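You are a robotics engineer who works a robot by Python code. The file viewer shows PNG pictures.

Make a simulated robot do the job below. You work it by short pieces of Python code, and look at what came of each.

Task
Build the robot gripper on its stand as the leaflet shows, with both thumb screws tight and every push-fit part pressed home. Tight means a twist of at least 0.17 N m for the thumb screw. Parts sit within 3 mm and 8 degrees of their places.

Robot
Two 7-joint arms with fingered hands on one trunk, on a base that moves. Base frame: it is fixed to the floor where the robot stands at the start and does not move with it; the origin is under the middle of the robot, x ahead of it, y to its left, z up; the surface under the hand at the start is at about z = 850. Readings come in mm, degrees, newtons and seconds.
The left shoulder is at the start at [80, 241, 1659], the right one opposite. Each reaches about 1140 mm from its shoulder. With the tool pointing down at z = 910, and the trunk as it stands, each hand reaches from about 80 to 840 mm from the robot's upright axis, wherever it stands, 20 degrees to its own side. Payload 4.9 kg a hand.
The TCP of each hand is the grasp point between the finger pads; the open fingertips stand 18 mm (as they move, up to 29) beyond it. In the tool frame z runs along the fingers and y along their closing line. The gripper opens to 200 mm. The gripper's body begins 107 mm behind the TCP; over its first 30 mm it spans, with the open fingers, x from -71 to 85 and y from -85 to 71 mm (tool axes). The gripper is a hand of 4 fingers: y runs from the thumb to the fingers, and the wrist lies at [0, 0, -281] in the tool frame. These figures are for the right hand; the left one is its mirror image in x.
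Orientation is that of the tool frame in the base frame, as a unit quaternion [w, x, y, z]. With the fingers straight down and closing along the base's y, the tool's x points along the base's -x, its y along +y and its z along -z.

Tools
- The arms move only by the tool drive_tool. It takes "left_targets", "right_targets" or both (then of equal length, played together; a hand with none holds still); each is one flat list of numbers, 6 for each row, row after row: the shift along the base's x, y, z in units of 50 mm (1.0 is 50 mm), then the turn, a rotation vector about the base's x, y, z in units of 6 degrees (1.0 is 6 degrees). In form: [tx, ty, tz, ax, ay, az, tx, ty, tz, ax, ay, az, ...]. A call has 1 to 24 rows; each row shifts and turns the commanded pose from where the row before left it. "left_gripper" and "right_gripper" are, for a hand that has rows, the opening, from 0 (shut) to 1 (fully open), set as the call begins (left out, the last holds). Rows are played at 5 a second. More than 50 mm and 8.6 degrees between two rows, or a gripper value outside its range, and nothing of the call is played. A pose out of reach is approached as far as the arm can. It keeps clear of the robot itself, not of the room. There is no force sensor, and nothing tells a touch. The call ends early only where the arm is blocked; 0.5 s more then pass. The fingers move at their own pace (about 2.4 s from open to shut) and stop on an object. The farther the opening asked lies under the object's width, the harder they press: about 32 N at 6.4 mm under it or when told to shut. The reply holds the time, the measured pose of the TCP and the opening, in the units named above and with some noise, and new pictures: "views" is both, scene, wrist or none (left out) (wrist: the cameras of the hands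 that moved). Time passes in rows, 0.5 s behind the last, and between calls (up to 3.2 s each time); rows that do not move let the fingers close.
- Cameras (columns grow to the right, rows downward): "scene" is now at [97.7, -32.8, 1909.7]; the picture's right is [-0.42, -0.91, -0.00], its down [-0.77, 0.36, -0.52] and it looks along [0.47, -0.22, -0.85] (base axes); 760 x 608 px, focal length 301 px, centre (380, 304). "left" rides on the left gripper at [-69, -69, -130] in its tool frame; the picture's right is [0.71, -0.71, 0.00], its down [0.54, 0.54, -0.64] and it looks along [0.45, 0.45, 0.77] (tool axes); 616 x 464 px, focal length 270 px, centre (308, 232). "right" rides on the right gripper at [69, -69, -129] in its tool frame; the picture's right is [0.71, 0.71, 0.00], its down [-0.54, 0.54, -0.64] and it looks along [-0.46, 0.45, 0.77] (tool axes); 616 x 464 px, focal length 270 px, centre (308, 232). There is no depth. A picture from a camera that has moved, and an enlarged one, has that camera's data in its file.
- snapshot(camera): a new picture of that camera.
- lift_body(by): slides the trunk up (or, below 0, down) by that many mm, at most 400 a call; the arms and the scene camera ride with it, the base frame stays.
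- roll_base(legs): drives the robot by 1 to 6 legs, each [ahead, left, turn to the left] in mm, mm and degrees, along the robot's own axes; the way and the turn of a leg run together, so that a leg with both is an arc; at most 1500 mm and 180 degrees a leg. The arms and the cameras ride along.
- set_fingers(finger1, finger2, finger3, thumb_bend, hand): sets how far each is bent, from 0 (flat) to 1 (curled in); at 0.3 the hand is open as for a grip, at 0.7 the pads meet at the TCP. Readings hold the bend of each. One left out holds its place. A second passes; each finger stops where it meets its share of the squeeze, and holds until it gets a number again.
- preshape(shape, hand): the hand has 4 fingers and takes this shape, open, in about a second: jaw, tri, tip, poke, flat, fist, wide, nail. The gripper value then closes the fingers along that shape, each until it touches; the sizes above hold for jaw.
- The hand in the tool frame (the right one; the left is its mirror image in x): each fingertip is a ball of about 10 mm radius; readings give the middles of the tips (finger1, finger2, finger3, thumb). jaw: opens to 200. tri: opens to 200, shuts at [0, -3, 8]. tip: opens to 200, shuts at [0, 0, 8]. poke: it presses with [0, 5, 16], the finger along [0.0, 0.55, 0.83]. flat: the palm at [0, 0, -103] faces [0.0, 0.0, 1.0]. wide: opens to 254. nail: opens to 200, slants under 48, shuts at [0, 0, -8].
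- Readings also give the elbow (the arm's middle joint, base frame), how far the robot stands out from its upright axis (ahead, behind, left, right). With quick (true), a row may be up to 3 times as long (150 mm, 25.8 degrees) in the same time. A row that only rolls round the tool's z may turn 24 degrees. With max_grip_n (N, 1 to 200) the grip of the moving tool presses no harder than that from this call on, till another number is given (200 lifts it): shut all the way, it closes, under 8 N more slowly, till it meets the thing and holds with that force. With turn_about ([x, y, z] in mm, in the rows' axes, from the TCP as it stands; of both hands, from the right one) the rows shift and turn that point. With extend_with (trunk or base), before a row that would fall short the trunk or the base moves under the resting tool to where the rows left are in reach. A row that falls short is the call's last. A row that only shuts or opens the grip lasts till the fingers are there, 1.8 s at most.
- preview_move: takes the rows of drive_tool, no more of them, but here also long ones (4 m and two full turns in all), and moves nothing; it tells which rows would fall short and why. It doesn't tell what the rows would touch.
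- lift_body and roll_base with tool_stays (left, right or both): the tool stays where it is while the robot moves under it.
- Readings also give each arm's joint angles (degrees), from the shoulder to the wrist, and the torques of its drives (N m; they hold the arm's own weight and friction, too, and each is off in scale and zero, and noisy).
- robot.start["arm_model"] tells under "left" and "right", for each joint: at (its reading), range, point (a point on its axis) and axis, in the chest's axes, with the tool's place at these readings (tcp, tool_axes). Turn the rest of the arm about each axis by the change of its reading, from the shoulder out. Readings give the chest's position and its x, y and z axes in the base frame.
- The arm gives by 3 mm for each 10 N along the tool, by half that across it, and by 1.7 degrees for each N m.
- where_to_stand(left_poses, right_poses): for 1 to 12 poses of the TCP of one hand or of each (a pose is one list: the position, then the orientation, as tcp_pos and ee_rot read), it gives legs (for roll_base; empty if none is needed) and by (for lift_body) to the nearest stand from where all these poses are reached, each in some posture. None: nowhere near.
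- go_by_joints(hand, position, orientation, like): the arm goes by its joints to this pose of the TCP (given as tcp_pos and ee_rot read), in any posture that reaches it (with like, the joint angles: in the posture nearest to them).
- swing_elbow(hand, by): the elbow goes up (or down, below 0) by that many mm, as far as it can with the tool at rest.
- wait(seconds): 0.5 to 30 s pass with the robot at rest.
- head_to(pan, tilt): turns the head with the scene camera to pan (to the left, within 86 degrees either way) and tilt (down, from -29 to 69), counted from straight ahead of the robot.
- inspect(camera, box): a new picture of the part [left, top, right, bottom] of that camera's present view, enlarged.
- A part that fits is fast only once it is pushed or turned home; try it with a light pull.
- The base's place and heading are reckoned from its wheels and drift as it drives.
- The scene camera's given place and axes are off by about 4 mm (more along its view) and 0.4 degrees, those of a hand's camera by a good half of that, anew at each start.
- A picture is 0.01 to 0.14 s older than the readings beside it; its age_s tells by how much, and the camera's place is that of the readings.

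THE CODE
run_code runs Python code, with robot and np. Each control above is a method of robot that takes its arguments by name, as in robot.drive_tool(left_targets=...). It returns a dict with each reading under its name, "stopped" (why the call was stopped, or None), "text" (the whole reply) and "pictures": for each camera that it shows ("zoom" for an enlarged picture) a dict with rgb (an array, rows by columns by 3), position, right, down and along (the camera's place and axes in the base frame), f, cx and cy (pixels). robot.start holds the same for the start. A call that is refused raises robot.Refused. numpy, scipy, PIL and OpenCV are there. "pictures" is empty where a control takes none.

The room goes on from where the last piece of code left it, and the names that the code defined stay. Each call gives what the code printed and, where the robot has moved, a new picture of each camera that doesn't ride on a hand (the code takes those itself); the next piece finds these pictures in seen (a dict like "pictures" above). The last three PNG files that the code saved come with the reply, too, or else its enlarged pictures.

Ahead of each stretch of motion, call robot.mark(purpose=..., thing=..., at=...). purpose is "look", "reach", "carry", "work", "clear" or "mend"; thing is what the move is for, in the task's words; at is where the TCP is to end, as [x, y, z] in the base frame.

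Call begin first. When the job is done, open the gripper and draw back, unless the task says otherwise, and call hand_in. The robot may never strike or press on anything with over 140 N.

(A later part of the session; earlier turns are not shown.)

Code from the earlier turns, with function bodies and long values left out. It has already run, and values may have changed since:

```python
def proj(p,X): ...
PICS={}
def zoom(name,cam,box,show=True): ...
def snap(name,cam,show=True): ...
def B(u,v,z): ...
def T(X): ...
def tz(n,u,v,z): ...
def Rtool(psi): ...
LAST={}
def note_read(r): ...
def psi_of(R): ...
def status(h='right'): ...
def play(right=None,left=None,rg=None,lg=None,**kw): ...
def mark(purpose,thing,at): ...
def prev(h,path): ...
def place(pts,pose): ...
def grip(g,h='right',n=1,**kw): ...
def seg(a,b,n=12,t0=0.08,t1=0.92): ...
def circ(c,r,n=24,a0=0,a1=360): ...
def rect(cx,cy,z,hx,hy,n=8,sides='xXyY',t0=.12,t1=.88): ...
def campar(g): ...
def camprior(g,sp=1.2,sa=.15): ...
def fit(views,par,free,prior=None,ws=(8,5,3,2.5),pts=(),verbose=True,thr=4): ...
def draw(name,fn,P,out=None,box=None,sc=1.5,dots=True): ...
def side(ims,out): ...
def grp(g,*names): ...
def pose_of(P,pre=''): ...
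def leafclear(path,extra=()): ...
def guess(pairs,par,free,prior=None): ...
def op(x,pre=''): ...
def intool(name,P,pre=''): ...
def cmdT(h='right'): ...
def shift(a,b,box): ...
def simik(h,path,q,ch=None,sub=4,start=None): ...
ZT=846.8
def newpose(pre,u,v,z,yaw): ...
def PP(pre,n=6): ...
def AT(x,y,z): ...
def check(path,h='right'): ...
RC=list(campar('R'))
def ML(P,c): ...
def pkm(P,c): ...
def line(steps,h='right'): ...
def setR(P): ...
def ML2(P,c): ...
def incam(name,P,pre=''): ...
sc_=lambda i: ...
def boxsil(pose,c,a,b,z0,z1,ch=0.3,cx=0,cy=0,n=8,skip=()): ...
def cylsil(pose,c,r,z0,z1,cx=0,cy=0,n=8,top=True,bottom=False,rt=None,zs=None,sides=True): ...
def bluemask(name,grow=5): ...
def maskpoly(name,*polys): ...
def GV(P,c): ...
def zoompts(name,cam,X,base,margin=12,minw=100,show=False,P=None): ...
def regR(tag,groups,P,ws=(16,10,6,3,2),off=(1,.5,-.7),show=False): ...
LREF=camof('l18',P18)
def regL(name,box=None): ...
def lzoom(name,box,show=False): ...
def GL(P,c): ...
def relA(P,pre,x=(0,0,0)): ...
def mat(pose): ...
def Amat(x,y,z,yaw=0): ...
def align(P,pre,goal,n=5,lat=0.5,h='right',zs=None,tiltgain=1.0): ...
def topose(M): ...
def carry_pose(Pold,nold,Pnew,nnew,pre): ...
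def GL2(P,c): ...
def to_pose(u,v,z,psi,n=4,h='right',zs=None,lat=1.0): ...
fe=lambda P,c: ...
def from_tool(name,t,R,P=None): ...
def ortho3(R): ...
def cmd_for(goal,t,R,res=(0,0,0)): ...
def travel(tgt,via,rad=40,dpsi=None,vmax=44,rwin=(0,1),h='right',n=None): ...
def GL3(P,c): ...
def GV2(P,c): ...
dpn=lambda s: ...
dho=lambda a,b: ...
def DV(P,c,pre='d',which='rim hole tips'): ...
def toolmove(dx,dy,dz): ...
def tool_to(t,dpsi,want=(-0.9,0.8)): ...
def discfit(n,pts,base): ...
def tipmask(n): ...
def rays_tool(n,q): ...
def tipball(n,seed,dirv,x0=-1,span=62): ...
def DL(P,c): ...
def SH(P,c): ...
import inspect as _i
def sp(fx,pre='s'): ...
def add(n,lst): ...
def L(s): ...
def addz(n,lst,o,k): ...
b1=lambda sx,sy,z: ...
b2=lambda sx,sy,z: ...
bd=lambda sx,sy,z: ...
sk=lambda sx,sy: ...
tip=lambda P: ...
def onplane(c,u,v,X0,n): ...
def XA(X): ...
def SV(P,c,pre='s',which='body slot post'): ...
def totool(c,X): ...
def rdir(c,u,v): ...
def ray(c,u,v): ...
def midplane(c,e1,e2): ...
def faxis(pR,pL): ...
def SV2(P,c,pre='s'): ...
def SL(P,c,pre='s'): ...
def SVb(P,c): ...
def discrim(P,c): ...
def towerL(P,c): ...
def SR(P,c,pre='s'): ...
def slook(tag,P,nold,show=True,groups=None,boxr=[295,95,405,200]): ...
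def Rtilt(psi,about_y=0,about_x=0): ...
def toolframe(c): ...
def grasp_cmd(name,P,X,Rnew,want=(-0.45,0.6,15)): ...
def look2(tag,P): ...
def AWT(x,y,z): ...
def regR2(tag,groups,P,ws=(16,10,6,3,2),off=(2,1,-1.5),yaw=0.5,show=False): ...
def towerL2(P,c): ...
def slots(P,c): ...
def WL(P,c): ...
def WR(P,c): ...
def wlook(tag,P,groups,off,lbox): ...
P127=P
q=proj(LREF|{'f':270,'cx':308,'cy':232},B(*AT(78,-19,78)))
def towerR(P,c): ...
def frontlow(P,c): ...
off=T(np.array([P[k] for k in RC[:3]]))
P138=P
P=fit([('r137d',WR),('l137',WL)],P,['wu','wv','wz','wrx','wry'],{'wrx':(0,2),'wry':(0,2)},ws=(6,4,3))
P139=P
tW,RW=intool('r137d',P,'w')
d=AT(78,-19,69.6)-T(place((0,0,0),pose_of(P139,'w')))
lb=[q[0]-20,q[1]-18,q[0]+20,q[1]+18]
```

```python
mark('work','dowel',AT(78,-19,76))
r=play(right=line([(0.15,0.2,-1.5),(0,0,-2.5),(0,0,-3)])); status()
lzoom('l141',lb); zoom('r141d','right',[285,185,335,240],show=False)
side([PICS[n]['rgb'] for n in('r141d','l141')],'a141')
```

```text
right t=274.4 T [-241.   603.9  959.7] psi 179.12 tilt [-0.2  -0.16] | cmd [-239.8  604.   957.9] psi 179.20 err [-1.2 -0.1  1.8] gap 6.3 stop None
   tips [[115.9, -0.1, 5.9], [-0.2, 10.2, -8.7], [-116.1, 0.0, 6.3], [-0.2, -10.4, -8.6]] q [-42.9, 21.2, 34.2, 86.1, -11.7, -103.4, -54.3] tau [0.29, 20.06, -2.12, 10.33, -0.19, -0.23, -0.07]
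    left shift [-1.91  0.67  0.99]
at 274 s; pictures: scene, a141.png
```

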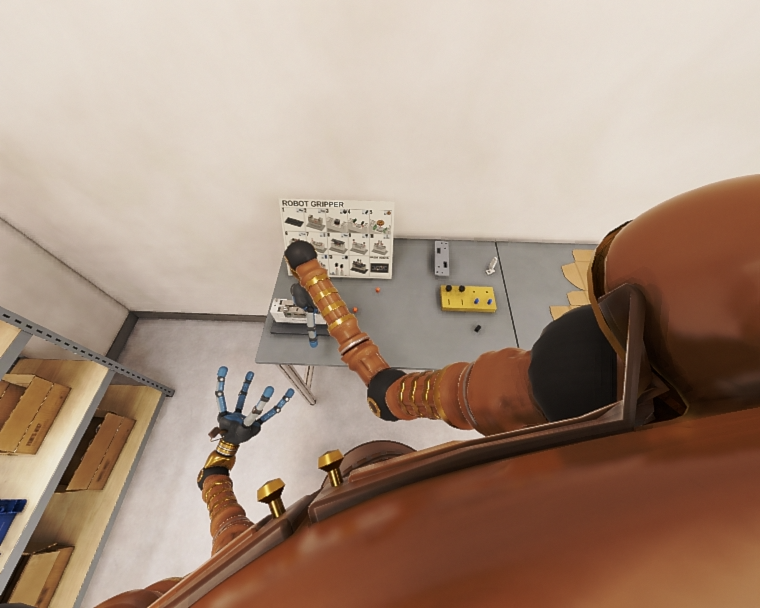

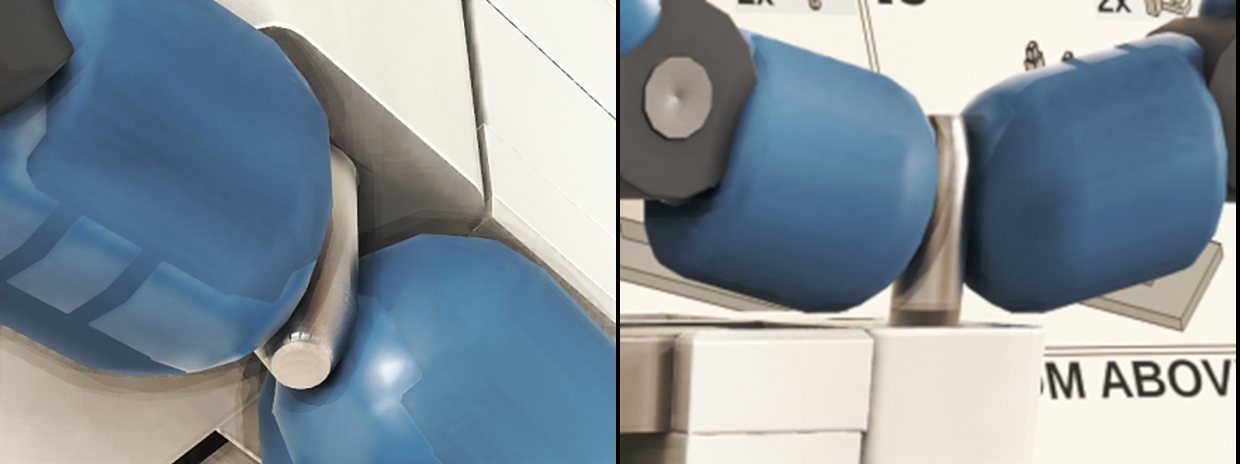

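```python
r=play(right=line([(0,0,0.5),(0,0,1),(0,0,7),(0,0,9),(0,0,7)]),rg=0.09); status()
r=play(right=line([(0,0,0.5),(0,0,0),(0,0,0),(0,0,0),(0,0,-4),(0,0,-4),(0,0,-4),(0,0,-4),(0,0,-3.5),(0,0,-3)]),rg=0,max_grip_n=200); status()
lzoom('l142',lb)
r=play(right=line([(0,0,-2),(0,0,-2),(0,0,0)])); status()
lzoom('l143',lb); print(shift('l142','l143',(100,150,280,280)))
side([PICS[n]['rgb'] for n in('l142','l143')],'a143')
```

```text
right t=276.6 T [-239.5  603.3  983.2] psi 179.12 tilt [-0.33 -0.08] | cmd [-239.8  604.   982.4] psi 179.20 err [ 0.3 -0.7  0.8] gap 17.9 stop None
   tips [[144.9, -0.2, -13.1], [0.2, 17.8, -7.3], [-145.5, -0.1, -13.2], [-0.2, -19.4, -8.5]] q [-42.7, 21.7, 33.7, 88.8, -12.0, -106.5, -54.6] tau [0.45, 22.27, -2.71, 11.17, -0.29, -0.26, -0.08]
right t=279.7 T [-241.1  603.8  965.4] psi 179.12 tilt [-0.33 -0.08] | cmd [-239.8  604.   960.4] psi 179.20 err [-1.3 -0.2  5. ] gap 0.0 stop None
   tips [[115.9, -0.7, 6.0], [0.0, 5.6, -10.2], [-115.1, 0.0, 5.8], [0.4, -6.9, -9.6]] q [-42.5, 21.3, 33.5, 86.6, -11.5, -104.0, -54.2] tau [-0.05, 16.39, -1.14, 7.7, -0.34, -0.4, -0.04]
    left shift [-1.01  0.51  0.99]
right t=280.5 T [-242.2  603.5  963.5] psi 179.09 tilt [-0.19  0.31] | cmd [-239.8  604.   956.4] psi 179.20 err [-2.4 -0.5  7.1] gap 0.0 stop None
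   tips [[115.9, -0.7, 6.0], [0.0, 5.6, -10.2], [-115.1, 0.0, 5.8], [-0.2, -5.9, -11.0]] q [-42.4, 21.3, 33.3, 86.3, -11.8, -103.7, -54.0] tau [-0.38, 13.32, -0.67, 4.09, -0.1, -0.22, -0.03]
    left shift [-2.79  1.82  0.99]
[-6.26  8.61  0.97]
at 281 s; pictures: scene, a143.png
```

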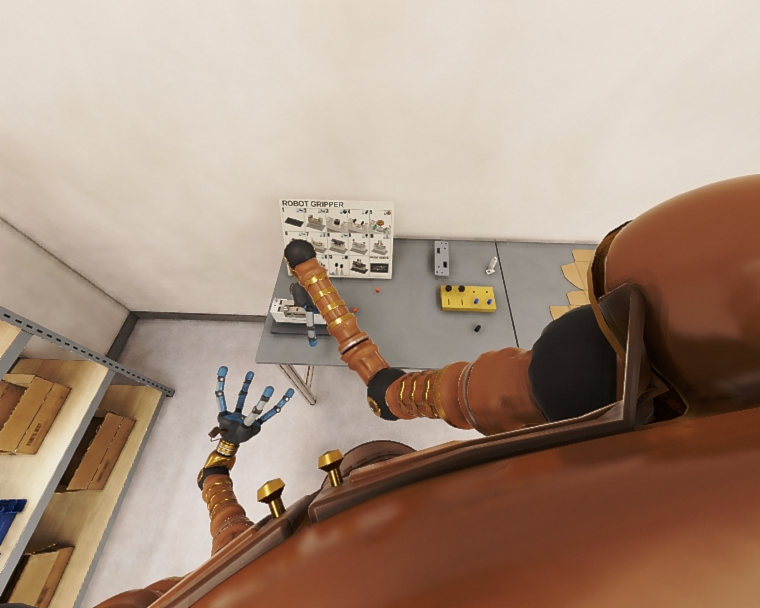

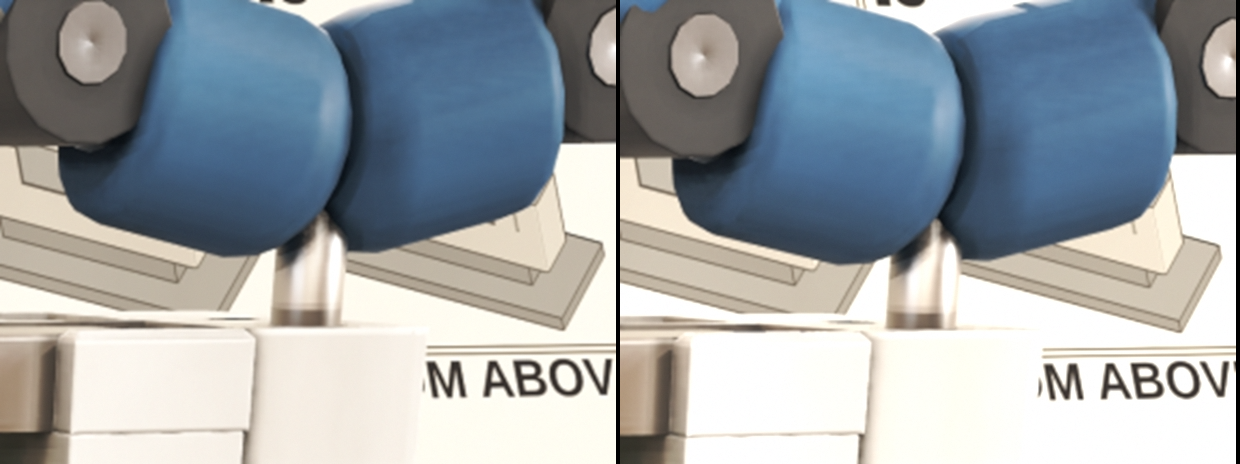

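```python
c0=cmdT()
mark('clear','dowel',(c0[0],c0[1],987))
r=play(right=line([(0,0,5),(0,0,6),(0,0,8),(0,0,11)])); status()
lzoom('l144',lb); lzoom('l144b',[225,85,385,205])
side([PICS[n]['rgb'] for n in('l144','l144b')],'a144')
side([PICS[n]['rgb'] for n in('r3_cover','r4c')],'old_c'); 
qc=proj(LREF|{'f':270,'cx':308,'cy':232},B(210,890,868)); lzoom('l144c',[qc[0]-32,qc[1]-24,qc[0]+32,qc[1]+24]); side([PICS[n]['rgb'] for n in('r22c','l144c')],'old_c2')
for uv in((130,93),(241,98),(128,374),(248,381)): print(uv,tz('s117',*uv,883))
print('back edge',tz('s117',100,78,ZT),tz('s117',400,88,ZT))
for n in ('r3_cover','r4c','r22c','r119c'): print(n,T(np.array(PICS[n]['position'])).round(0),round(PICS[n]['f']))
```

```text
right t=281.8 T [-239.2  603.9  985.9] psi 178.98 tilt [0. 0.] | cmd [-239.8  604.   986.4] psi 179.20 err [ 0.6 -0.1 -0.5] gap 0.0 stop None
   tips [[115.9, -0.7, 6.0], [0.2, 7.1, -9.2], [-115.1, 0.0, 5.8], [-0.4, -5.2, -10.5]] q [-42.2, 21.7, 32.7, 88.9, -12.2, -106.9, -54.3] tau [0.56, 22.1, -2.75, 11.05, -0.32, -0.28, -0.04]
    left shift [-1.58  1.02  0.99]
    left shift [-1.61  1.01  0.99]
    left shift [-1.59  1.01  0.99]
(130, 93) [ 187.9 1008.9  883. ]
(241, 98) [ 243.8 1007.5  883. ]
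(128, 374) [175.9 830.7 883. ]
(248, 381) [232.  828.6 883. ]
back edge [ 180.6 1053.4  846.8] [ 338.2 1052.   846.8]
r3_cover [ 173.  817. 1094.] 724
r4c [ 174.  821. 1006.] 555
r22c [ 291.  639. 1064.] 1321
r119c [ 314.  662. 1036.] 1195
at 282 s; pictures: scene, a144.png, old_c.png, old_c2.png
```

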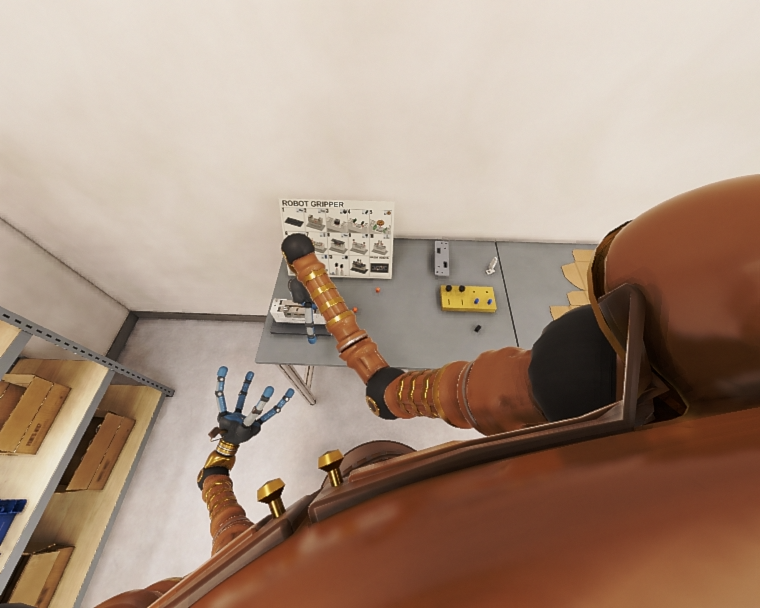

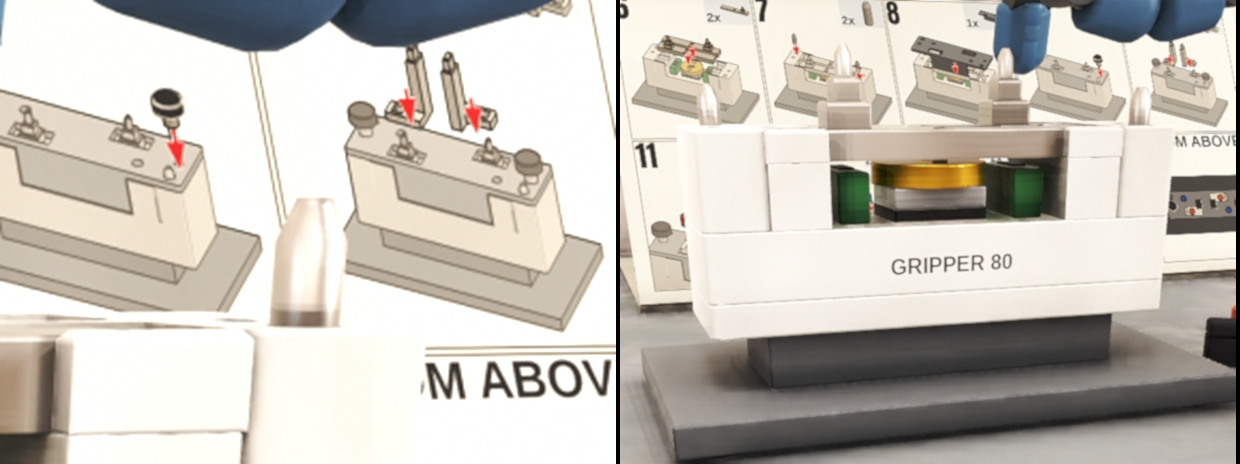

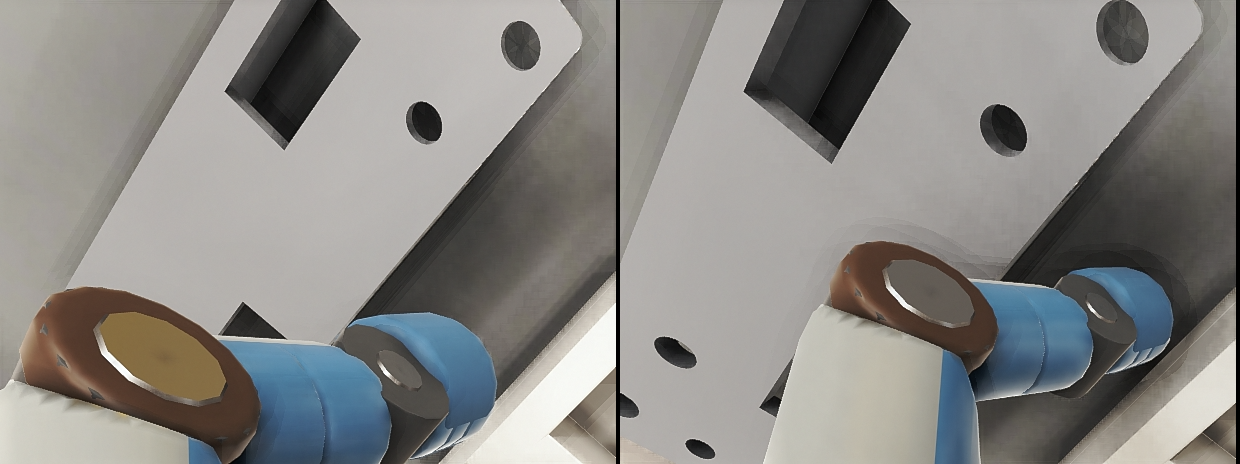

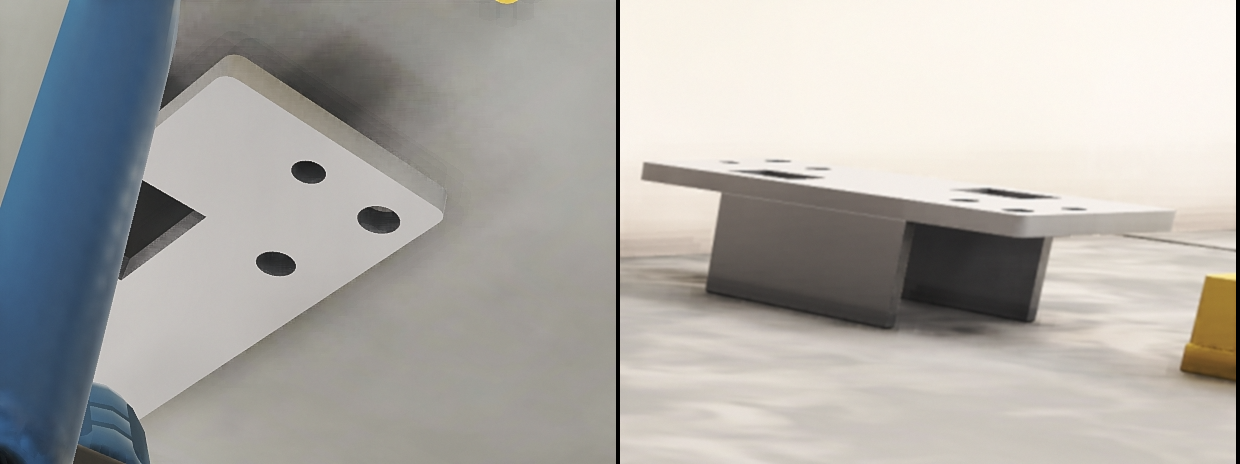

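```python
CM=dict(cl=90,cw=28,ct=6.5,kh=30,kl=44,ko=28,ki=25,wx=36,wy=13.5,wa=16,wb=8,hx=50,hy=14,hr=3.2,sxr=3.3,bxr=4.3)
P=dict(CM); P.update(newpose('c',210,915,ZT+30,86.2)); P.update(campar('G4'),**campar('G5')); P.update(campar('G6')); grp('G4','l144c'); grp('G5','s117'); grp('G6','r4c')
def cp(fx): return lambda P: place(fx(P) if callable(fx) else fx,pose_of(P,'c'))
ct=lambda sx,sy,z,i=0.9:(lambda P:(sx*(P['cl']-i),sy*(P['cw']-i),P['ct']*z))
kk=lambda sx,sy,z,o='ko':(lambda P:(sx*P['kl'],sy*P[o],-P['kh']*z))
win=lambda s,a,b:(lambda P:(s*P['wx']+a*P['wa'],s*P['wy']+b*P['wb'],P['ct']))
hol=lambda x,y:(lambda P:(x,y,P['ct']))
lamp=lambda s:(lambda P:(s*P['hx'],-s*P['hy'],P['ct']))
pairs=[]
def addc(n,lst):
    for (u,v),f in lst: pairs.append((n,u,v,cp(f)))
addc('l144c',[((23,163),ct(1,1,1)),((21,180),ct(1,1,0)),((555,211),ct(-1,-1,1)),((552,231),ct(-1,-1,0)),((87,291),kk(1,1,1)),((272,328),kk(-1,1,1)),((287,220),kk(-1,1,0)),((415,321),kk(-1,-1,1)),((278,327),kk(-1,1,1,'ki')),((408,322),kk(-1,-1,1,'ki')),((398,210),hol(-78,19)),((454,209),hol(-79,0)),((344,200),lamp(-1)),((198,168),lamp(1))])
addc('s117',[((185,111),hol(79,0)),((223,115),hol(78,-19)),((213,156),lamp(1)),((159,310),lamp(-1)),((148,355),hol(-78,19)),((188,360),hol(-79,0)),((143,149),win(1,1,1)),((174,150),win(1,1,-1)),((142,198),win(1,-1,1)),((174,199),win(1,-1,-1)),((199,265),win(-1,1,1)),((231,266),win(-1,1,-1)),((199,317),win(-1,-1,1)),((233,319),win(-1,-1,-1))])
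addc('r22c',[((308,172),hol(-79,0)),((379,219),hol(-78,19)),((276,264),lamp(-1)),((206,217),win(-1,-1,1)),((121,279),win(-1,1,1)),((228,77),ct(-1,-1,1)),((232,55),ct(-1,-1,0)),((442,216),ct(-1,1,1)),((444,190),ct(-1,1,0))])
addc('r119c',[((396,120),hol(-79,0)),((244,214),win(-1,-1,-1)),((321,213),win(-1,-1,1)),((206,307),win(-1,1,-1)),((277,306),win(-1,1,1)),((150,106),kk(-1,-1,1)),((164,106),kk(-1,-1,1,'ki'))])
addc('r4c',[((503,32),hol(-78,19)),((384,130),lamp(-1)),((291,23),win(-1,-1,1)),((124,92),win(-1,1,-1)),((213,163),win(-1,1,1)),((55,352),lamp(1)),((79,449),hol(79,0))])
pr={}
for g_ in('G4','G5','G6'): pr.update(camprior(g_,5,.3))
P=guess(pairs,P,['cu','cv','cz','cyaw','ct','kh','kl','ko','ki','wx','wy','wa','wb','hx','hy']+[k for g_ in('G4','G5','G6') for k in campar(g_)],pr)
for k in CM: CM[k]=round(P[k],2)
PC=P
```

```text
guess {'cu': 211.46, 'cv': 911.96, 'cz': 880.43, 'cyaw': 86.55, 'ct': 6.06, 'kh': 30.78, 'kl': 44.3, 'ko': 26.82, 'ki': 23.72, 'wx': 36.38, 'wy': 12.87, 'wa': 15.8, 'wb': 7.52, 'hx': 50.13, 'hy': 13.47, 'G4_x': -11.1, 'G4_y': -2.65, 'G4_z': 1.65, 'G4_a': -0.01, 'G4_b': -0.64, 'G4_c': 0.62, 'G5_x': -5.65, 'G5_y': -0.2, 'G5_z': -1.67, 'G5_a': 0.0, 'G5_b': -0.12, 'G5_c': -0.06, 'G6_x': -3.73, 'G6_y': 1.56, 'G6_z': 0.7, 'G6_a': -0.13, 'G6_b': -0.54, 'G6_c': 0.22} rms 1.75
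at 282 s; pictures: none, as the robot has not moved
```

```python
tgt=(B(211.5,912,922),Rtool(176.5))
path=travel(tgt,[(-150,625,985),(130,700,960),(208,800,950)],rad=45,vmax=44); check(path); print(prev('right',path+to_pose(211.5,912,890,176.5,n=1)[:0]))
for p,R in path: print(T(p).round(0),round(psi_of(R)),end='; ')
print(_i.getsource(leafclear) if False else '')
print(simik('right',path+[(B(211.5,912,890),Rtool(176.5))],LAST['right_joint angles'])[-1].round(0))
```

```text
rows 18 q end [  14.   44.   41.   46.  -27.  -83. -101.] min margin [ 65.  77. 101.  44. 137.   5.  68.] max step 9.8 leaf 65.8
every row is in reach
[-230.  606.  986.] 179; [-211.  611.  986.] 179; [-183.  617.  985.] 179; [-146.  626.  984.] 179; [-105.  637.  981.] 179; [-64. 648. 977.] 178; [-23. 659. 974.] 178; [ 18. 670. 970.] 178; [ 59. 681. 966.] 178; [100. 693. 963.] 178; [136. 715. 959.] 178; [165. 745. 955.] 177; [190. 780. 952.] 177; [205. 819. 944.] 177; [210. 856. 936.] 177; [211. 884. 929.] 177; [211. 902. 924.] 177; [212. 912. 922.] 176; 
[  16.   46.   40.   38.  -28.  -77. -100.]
at 282 s; pictures: scene
```

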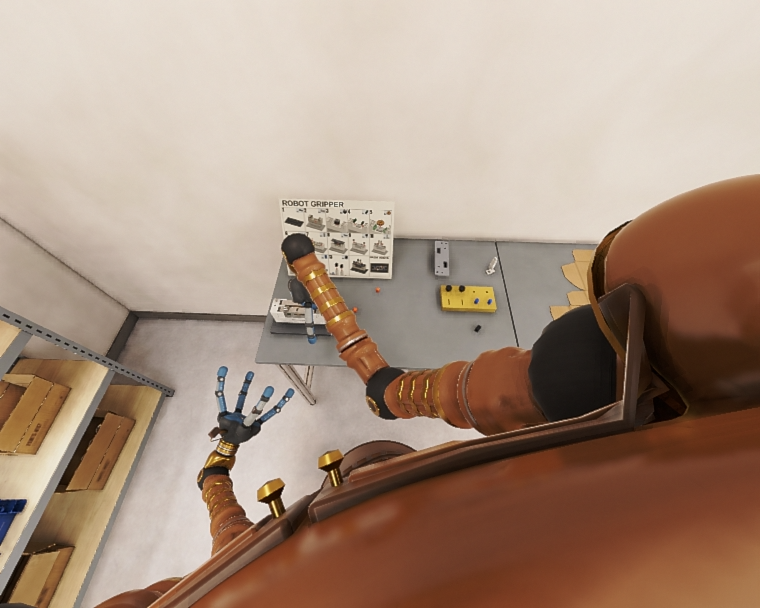

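```python
mark('reach','cover',(211.5,912,890))
tgt=(B(210.5,895,932),Rtool(176.5))
path=travel(tgt,[(-150,625,985),(130,700,960),(205,800,950)],rad=45,vmax=44)
r=play(right=path); status()
r=robot.preshape(shape='jaw',hand='right'); note_read(r); status()
snap('r145','right'); lzoom('l145',[qc[0]-45,qc[1]-45,qc[0]+45,qc[1]+22],show=True)
```

```text
right t=286.2 T [208.6 893.8 932.8] psi 176.51 tilt [-0.2  -0.16] | cmd [210.5 895.  932. ] psi 176.50 err [-1.9 -1.2  0.8] gap 0.0 stop None
   tips [[115.9, -0.7, 6.0], [0.2, 7.1, -9.2], [-115.1, 0.0, 5.8], [-0.4, -5.2, -10.5]] q [10.7, 40.6, 40.8, 54.6, -24.9, -87.8, -102.4] tau [0.16, 30.27, -4.9, 10.62, -0.33, -0.13, 0.02]
right t=287.1 T [208.9 894.2 932.5] psi 176.51 tilt [-0.2  -0.16] | cmd [210.5 895.  932. ] psi 176.50 err [-1.6 -0.8  0.5] gap 189.8 stop None
   tips [[109.6, -0.3, 7.5], [0.1, 107.1, 8.7], [-110.6, 0.0, 8.1], [-0.3, -103.2, 10.9]] q [10.8, 40.7, 40.7, 54.4, -25.0, -87.7, -102.4] tau [-0.07, 30.11, -4.72, 10.55, -0.19, -0.18, -0.03]
    left shift [-5.71  1.13  0.98]
at 287 s; pictures: scene, r145.png, l145.png
```

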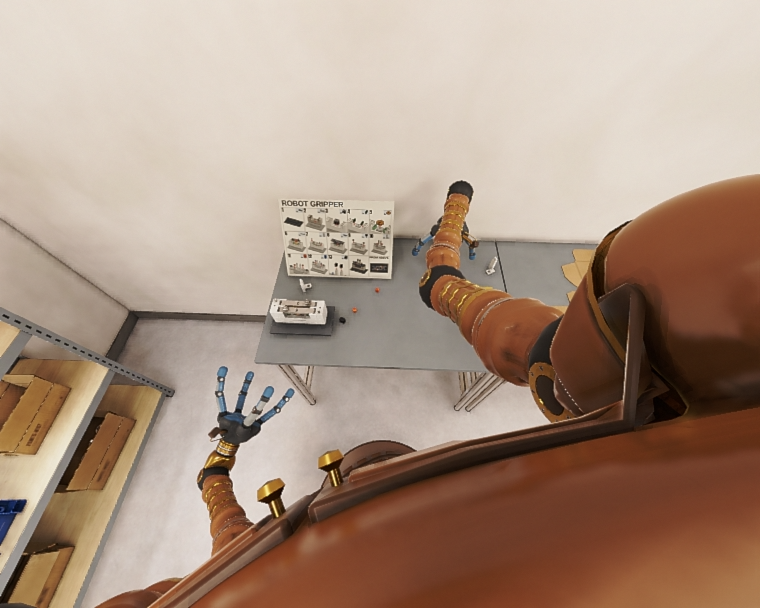

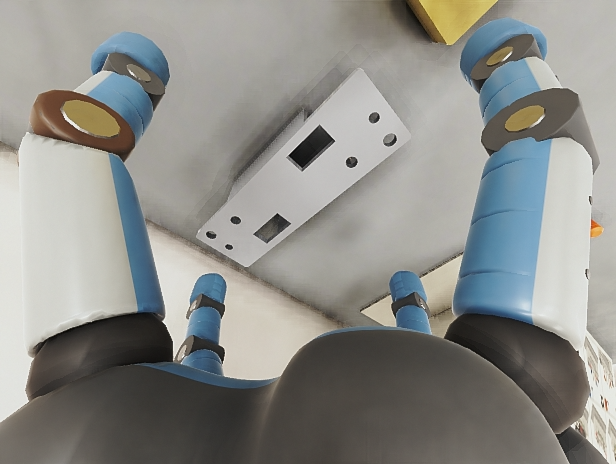

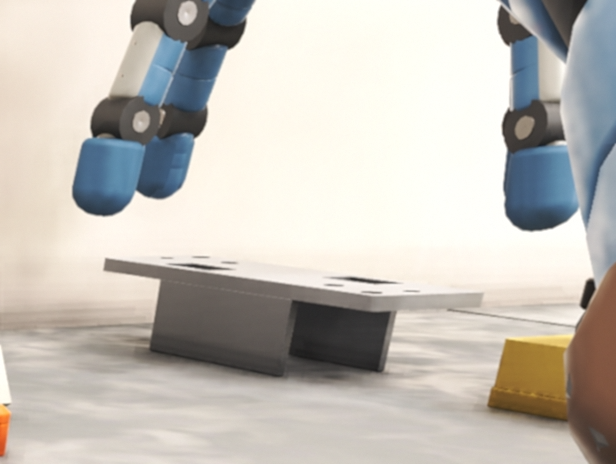

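```python
def CVf(which):
    def f(P,c):
        ps=pose_of(P,'c'); t=P['ct']; out=[]
        for s,k in((1,'p'),(-1,'m')):
            if 's'+k in which: out.append(circ((s*P['csx'],0,t),P['sxr'],16))
            if 'b'+k in which: out.append(circ((s*P['cbx'],-s*P['cby'],t),P['bxr'],16))
            if 'l'+k in which: out.append(circ((s*P['hx'],-s*P['hy'],t),P['hr'],16))
            if 'w'+k in which: out+=rect(s*P['wx'],s*P['wy'],t,P['wa'],P['wb'],6)
            if 'e'+k in which: out+=[seg((s*P['cl'],-24,t-.15),(s*P['cl'],24,t-.15),8),seg((s*86,P['cw'],t-.15),(s*10,P['cw'],t-.15),10),seg((s*86,-P['cw'],t-.15),(s*10,-P['cw'],t-.15),10)]
        return [place(x,ps) for x in out]
    return f
zoom('r146a','right',[275,60,425,185],show=False); zoom('r146b','right',[185,185,305,275],show=False)
P=dict(CM); P.update(csx=79,cbx=78,cby=19); P.update(newpose('c',211.5,912,ZT+31,86.5))
P=guess([('r145',374,118,cp(hol(-79,0))),('r145',390,140,cp(hol(-78,19))),('r145',351,162,cp(lamp(-1))),('r145',235,220,cp(lamp(1))),('r145',211,235,cp(hol(78,-19))),('r145',229,247,cp(hol(79,0)))],P,['cu','cv','cz','cyaw'])
V=[('r146a',CVf('sm bm lm wm em')),('r146b',CVf('sp bp lp wp ep'))]
P=fit(V,P,['cu','cv','cz','cyaw','sxr','bxr','hr','wa','wb'],ws=(8,5))
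P=fit(V,P,['cu','cv','cz','cyaw','sxr','bxr','hr','wa','wb','wx','wy','hx','hy','cl','cw','cbx','cby'],ws=(4,3,2))
side([draw(n,f,P,sc=1) for n,f in V],'f146'); PC=P
t,R=intool('r146a',P,'c'); print(t.round(2),R.round(3))
```

```text
guess {'cu': 211.29, 'cv': 913.14, 'cz': 877.11, 'cyaw': 86.14} rms 0.26
cu=211.05(0.03), cv=913.09(0.03), cz=877.08(0.05), cyaw=86.22(0.02), sxr=3.43(0.03), bxr=4.44(0.03), hr=4.23(0.04), wa=15.85(0.07), wb=7.17(0.05)
    ['r146a 90/100 med 0.29', 'r146b 95/100 med 0.32']
cu=211.05(0.04), cv=913.09(0.06), cz=877.09(0.11), cyaw=86.22(0.02), sxr=3.44(0.03), bxr=4.44(0.03), hr=4.24(0.03), wa=3450.46(36101.95), wb=18120.84(129279.93), wx=-12055.43(51595.99), wy=18127.56(129284.09), hx=50.00(0.06), hy=13.54(0.05), cl=90.07(0.07), cw=28.06(0.04), cbx=78.02(0.07), cby=19.02(0.06)
    ['r146a 78/100 med 0.05', 'r146b 79/100 med 0.16']
[-20.43  -0.98  55.19] [[-1.    -0.005  0.003]
 [-0.005  1.     0.003]
 [-0.003  0.003 -1.   ]]
at 287 s; pictures: f146.png
```

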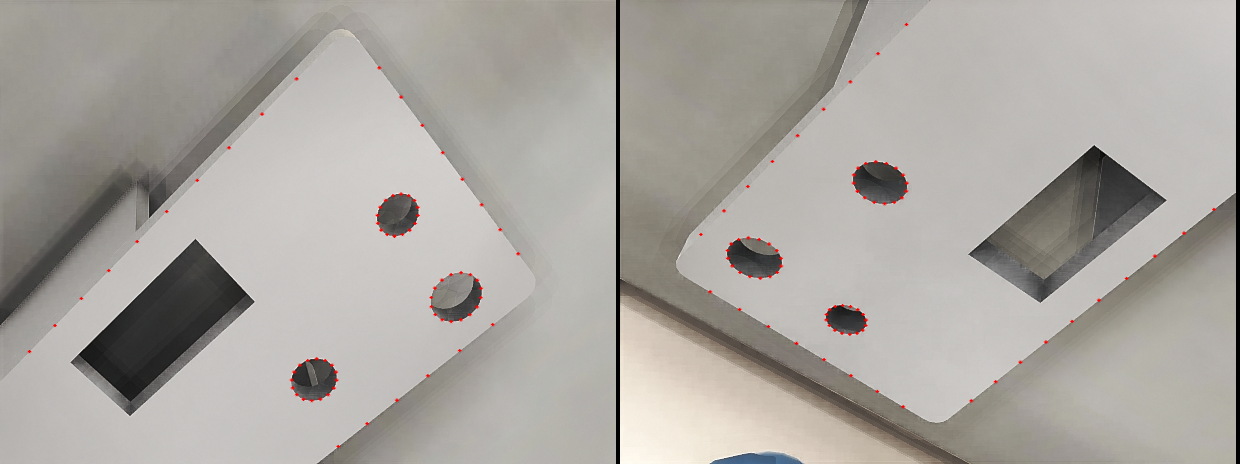

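```python
P=dict(PC); P.update(wa=16,wb=8,wx=36,wy=13.5)
pairs=[]
addc('r146a',[((196,239),win(-1,-1,-1)),((254,301),win(-1,-1,1)),((130,415),win(-1,1,1)),((71,362),win(-1,1,-1))])
addc('r146b',[((474,146),win(1,-1,-1)),((546,200),win(1,-1,1)),((421,302),win(1,1,1)),((348,254),win(1,1,-1))])
P=guess(pairs,P,['wa','wb','wx','wy']); PC=P
for k in list(CM)+['csx','cbx','cby']: CM[k]=round(P[k],2)
print(CM)
Rg=Rtool(176.5-0.29)
g=grasp_cmd('r146a',PC,place((0,0,0.5),pose_of(PC,'c')),Rg,want=(-0.45,0.4,12.8)); print(g)
path=travel((B(*g),Rg),[(g[0],g[1],918)],rad=10,vmax=12); check(path)
r=play(right=path); status()
snap('r147','right',show=False); lzoom('l147',[qc[0]-45,qc[1]-35,qc[0]+45,qc[1]+32])
side([PICS[n]['rgb'] for n in('r147','l147')],'a147')
```

```text
guess {'wa': 15.89, 'wb': 7.71, 'wx': 36.03, 'wy': 13.53} rms 0.55
{'cl': 90.07, 'cw': 28.06, 'ct': 6.06, 'kh': 30.78, 'kl': 44.3, 'ko': 26.82, 'ki': 23.72, 'wx': 36.03, 'wy': 13.53, 'wa': 15.89, 'wb': 7.71, 'hx': 50.0, 'hy': 13.54, 'hr': 4.24, 'sxr': 3.44, 'bxr': 4.44, 'csx': 79, 'cbx': 78.02, 'cby': 19.02}
[212.94416781 914.77156936 890.09373372]
rows 6 q end [ 17.  46.  39.  38. -28. -78. -99.] min margin [ 90.  78. 107.  36. 136.  28.  70.] max step 4.0 leaf 117.1
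right t=289.4 T [212.7 914.7 890.2] psi 176.15 tilt [-0.16  0.2 ] | cmd [212.9 914.8 890.1] psi 176.21 err [-0.2 -0.1  0.1] gap 199.6 stop None
   tips [[109.6, -0.3, 7.5], [-0.5, 109.3, 8.5], [-110.6, 0.0, 8.1], [0.0, -110.4, 8.0]] q [16.5, 45.2, 39.0, 38.6, -26.8, -77.8, -99.4] tau [-0.13, 31.88, -3.62, 9.96, -0.22, -0.14, -0.03]
    left shift [-6.24  1.07  0.98]
at 289 s; pictures: scene, a147.png
```

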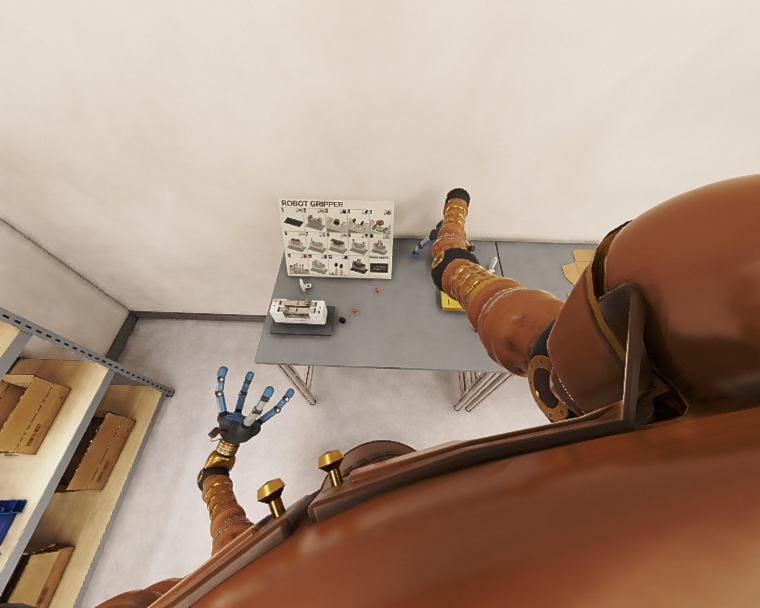

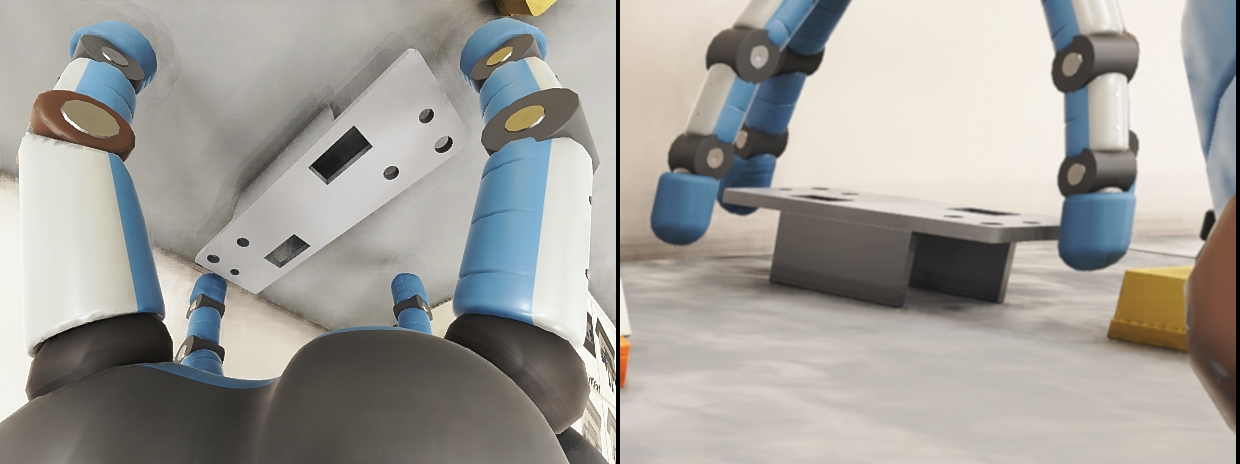

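```python
r=grip(0,n=4,max_grip_n=25); status()
snap('r148','right',show=False); lzoom('l148',[qc[0]-45,qc[1]-35,qc[0]+45,qc[1]+32])
side([PICS[n]['rgb'] for n in('r148','l148')],'a148')
```

```text
right t=295.5 T [212.6 914.7 890.3] psi 176.15 tilt [-0.16  0.2 ] | cmd [212.9 914.8 890.1] psi 176.21 err [-0.3 -0.1  0.2] gap 136.9 stop None
   tips [[99.9, -0.4, 8.2], [0.5, 23.9, 8.6], [-99.8, 0.1, 8.6], [0.3, -88.2, 8.2]] q [16.5, 45.2, 39.0, 38.6, -26.8, -77.8, -99.4] tau [0.18, 32.12, -3.7, 9.77, -0.29, -0.15, -0.06]
    left shift [-5.99  1.27  0.98]
at 296 s; pictures: scene, a148.png
```

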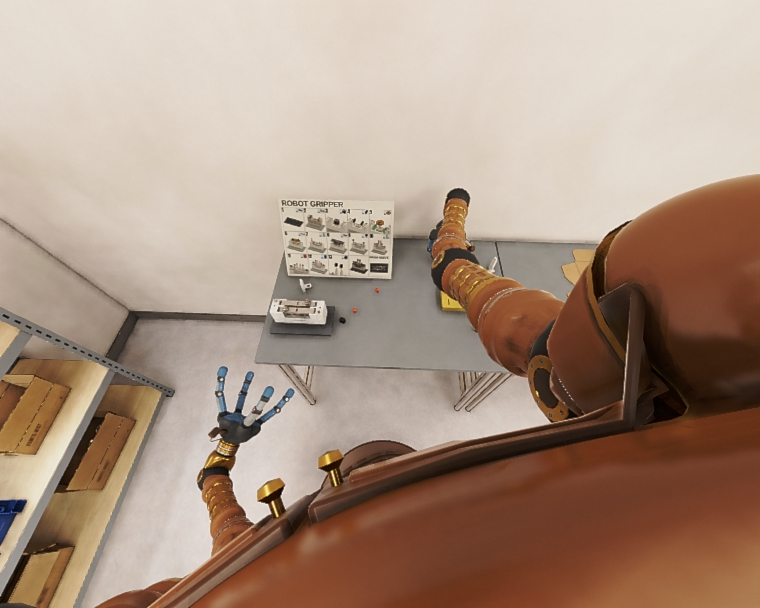

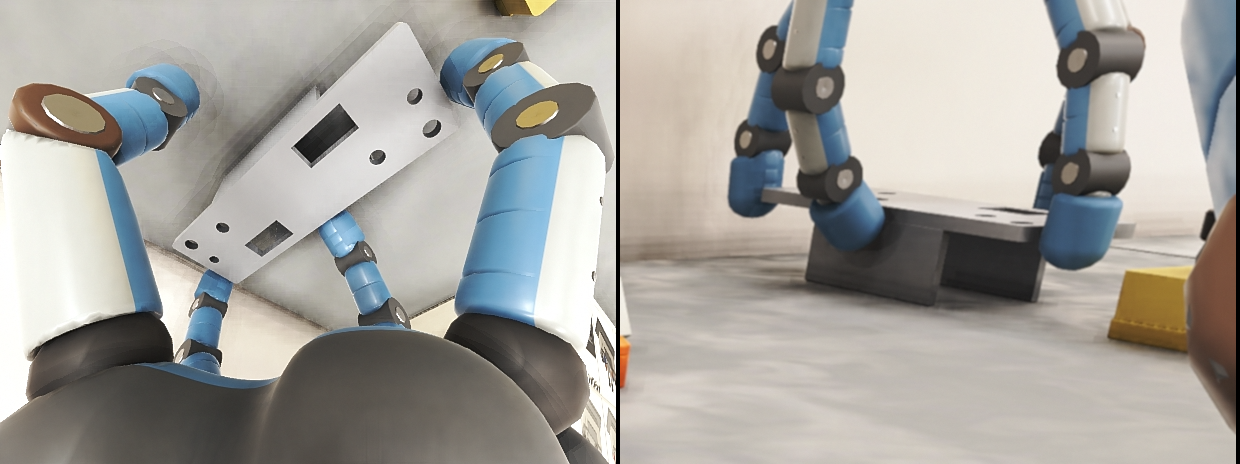

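```python
for i in range(3):
    r=robot.set_fingers(thumb_bend=0.60,hand='right'); note_read(r); print(r['time_s'],r['right_bend'],r['right_fingertips'])
    if r['right_bend'][3]>0.5: break
snap('r149','right',show=False); lzoom('l149',[qc[0]-45,qc[1]-35,qc[0]+45,qc[1]+32])
side([PICS[n]['rgb'] for n in('r149','l149')],'a149')
```

```text
297.8 [0.43, 0.76, 0.53, 0.47] [[76.8, 0.2, 10.8], [-4.4, -5.1, -1.2], [-52.8, -0.4, 9.3], [-0.6, -75.2, 10.5]]
298.7 [0.43, 0.76, 0.53, 0.48] [[76.8, 0.2, 10.8], [-3.6, -4.9, -0.6], [-52.8, -0.4, 9.3], [-0.6, -73.8, 10.3]]
299.6 [0.43, 0.76, 0.53, 0.49] [[76.8, 0.2, 10.8], [-4.5, -3.6, -0.5], [-52.8, -0.4, 9.3], [-0.1, -72.8, 11.7]]
    left shift [-5.91  1.45  0.98]
at 300 s; pictures: scene, a149.png
```

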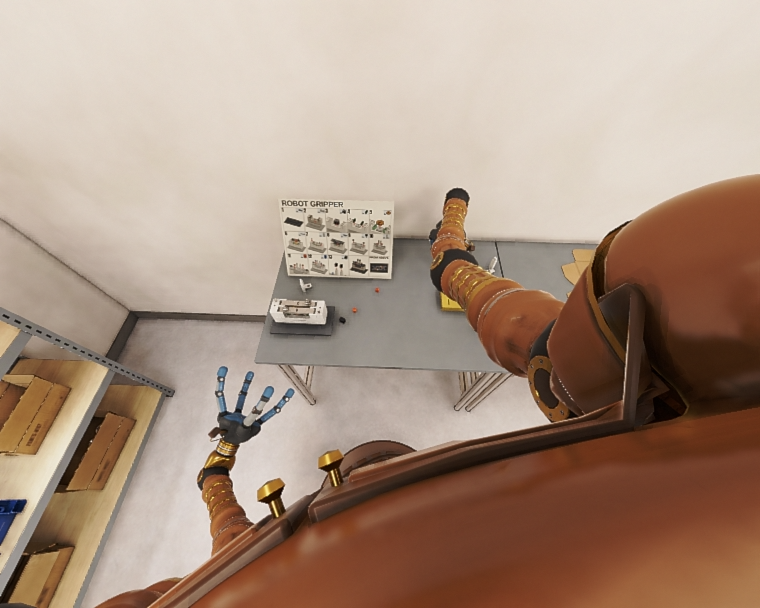

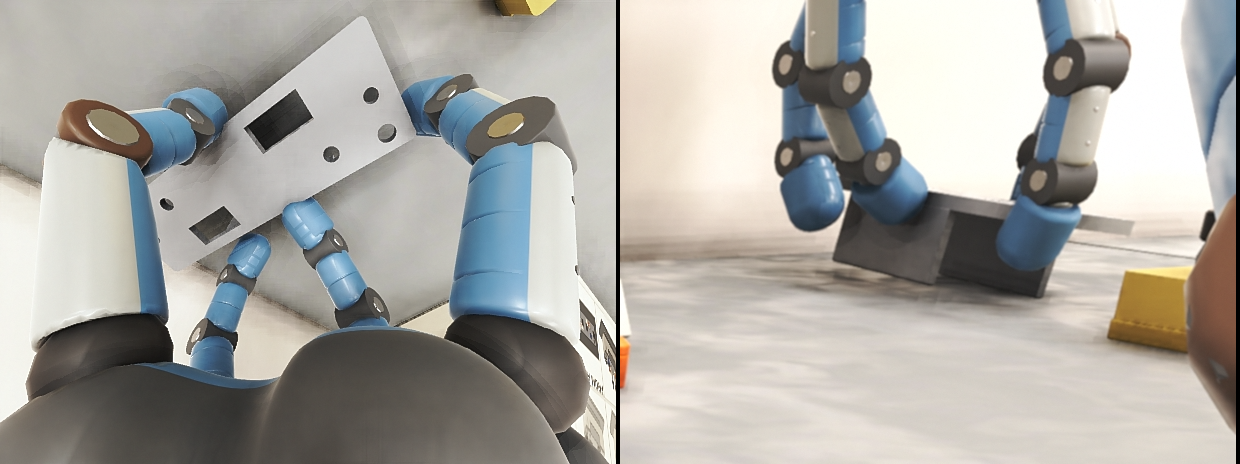

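```python
zoom('r150a','right',[215,10,425,190],show=False); bluemask('r150a'); zoom('r150b','right',[145,160,275,280],show=False); bluemask('r150b')
P=dict(PC); P.update(cu=250,cv=930,cyaw=75,crx=8.,cz=882)
P=guess([('r149',371,95,cp(hol(-79,0))),('r149',387,133,cp(hol(-78,19))),('r149',331,154,cp(lamp(-1))),('r149',167,204,cp(lamp(1))),('r149',296,89,cp(win(-1,-1,-1))),('r149',265,153,cp(win(-1,1,1))),('r149',228,206,cp(win(1,-1,-1))),('r149',201,245,cp(win(1,1,1)))],P,PP('c'))
for x in((90,28,0),(90,-28,0),(44,27,-31),(44,-27,-31),(-44,27,-31),(-44,-27,-31)): print(x,T(place(x,pose_of(P,'c'))).round(1))
t,R=intool('r149',P,'c'); print(t.round(1),R.round(2))
zoom('s150','scene',[415,215,510,292])
status()
```

```text
guess {'cu': 253.44, 'cv': 923.4, 'cz': 879.22, 'cyaw': 74.47, 'crx': 10.49, 'cry': -1.64} rms 1.47
(90, 28, 0) [ 251.  1017.3  886.9]
(90, -28, 0) [ 304.1 1002.8  876.7]
(44, 27, -31) [234.4 975.1 854.9]
(44, -27, -31) [285.6 961.2 845.1]
(-44, 27, -31) [210.8 890.4 852.4]
(-44, -27, -31) [262.1 876.4 842.6]
[-12.4 -39.8  14.2] [[-0.98 -0.19  0.06]
 [-0.2   0.96 -0.18]
 [-0.02 -0.19 -0.98]]
right t=299.6 T [212.8 915.5 892.6] psi 176.15 tilt [0.49 0.45] | cmd [212.9 914.8 890.1] psi 176.21 err [-0.2  0.7  2.5] gap 91.0 stop None
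   tips [[76.8, 0.2, 10.8], [-4.5, -3.6, -0.5], [-52.8, -0.4, 9.3], [-0.1, -72.8, 11.7]] q [16.2, 45.0, 38.8, 39.2, -27.1, -77.8, -99.0] tau [-1.28, 29.94, -3.29, 8.44, 0.43, -0.26, -0.13]
at 300 s; pictures: s150.png
```

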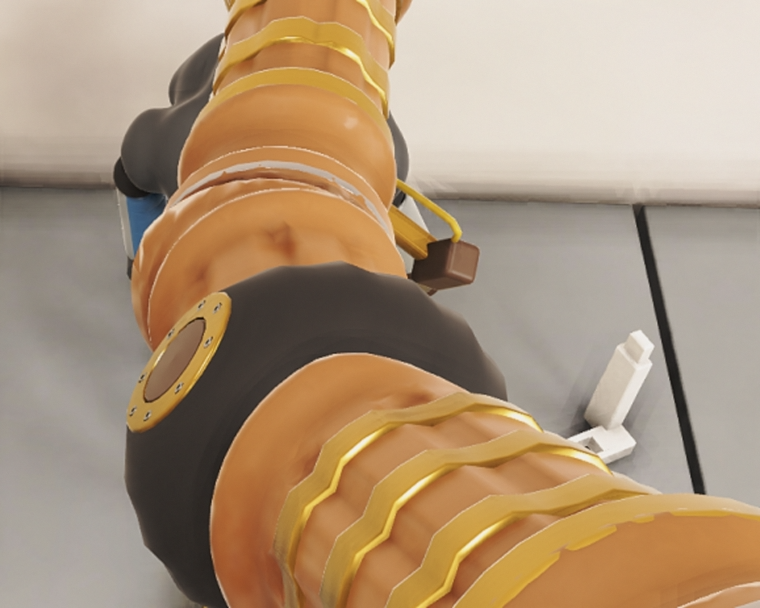

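```python
mark('mend','cover',(252,923,890))
r=robot.set_fingers(finger1=0.27,finger2=0.55,finger3=0.27,thumb_bend=0.40,hand='right'); note_read(r); print(r['time_s'],r['right_bend'],r['right_fingertips'])
snap('r151','right',show=False); lzoom('l151',[qc[0]-45,qc[1]-35,qc[0]+45,qc[1]+32])
side([PICS[n]['rgb'] for n in('r151','l151')],'a151')
```

```text
300.9 [0.32, 0.71, 0.34, 0.41] [[105.9, 0.1, 7.6], [-0.2, 12.0, 1.1], [-99.7, 0.1, 8.2], [-0.5, -85.0, 7.5]]
    left shift [-6.    1.22  0.98]
at 301 s; pictures: scene, a151.png
```

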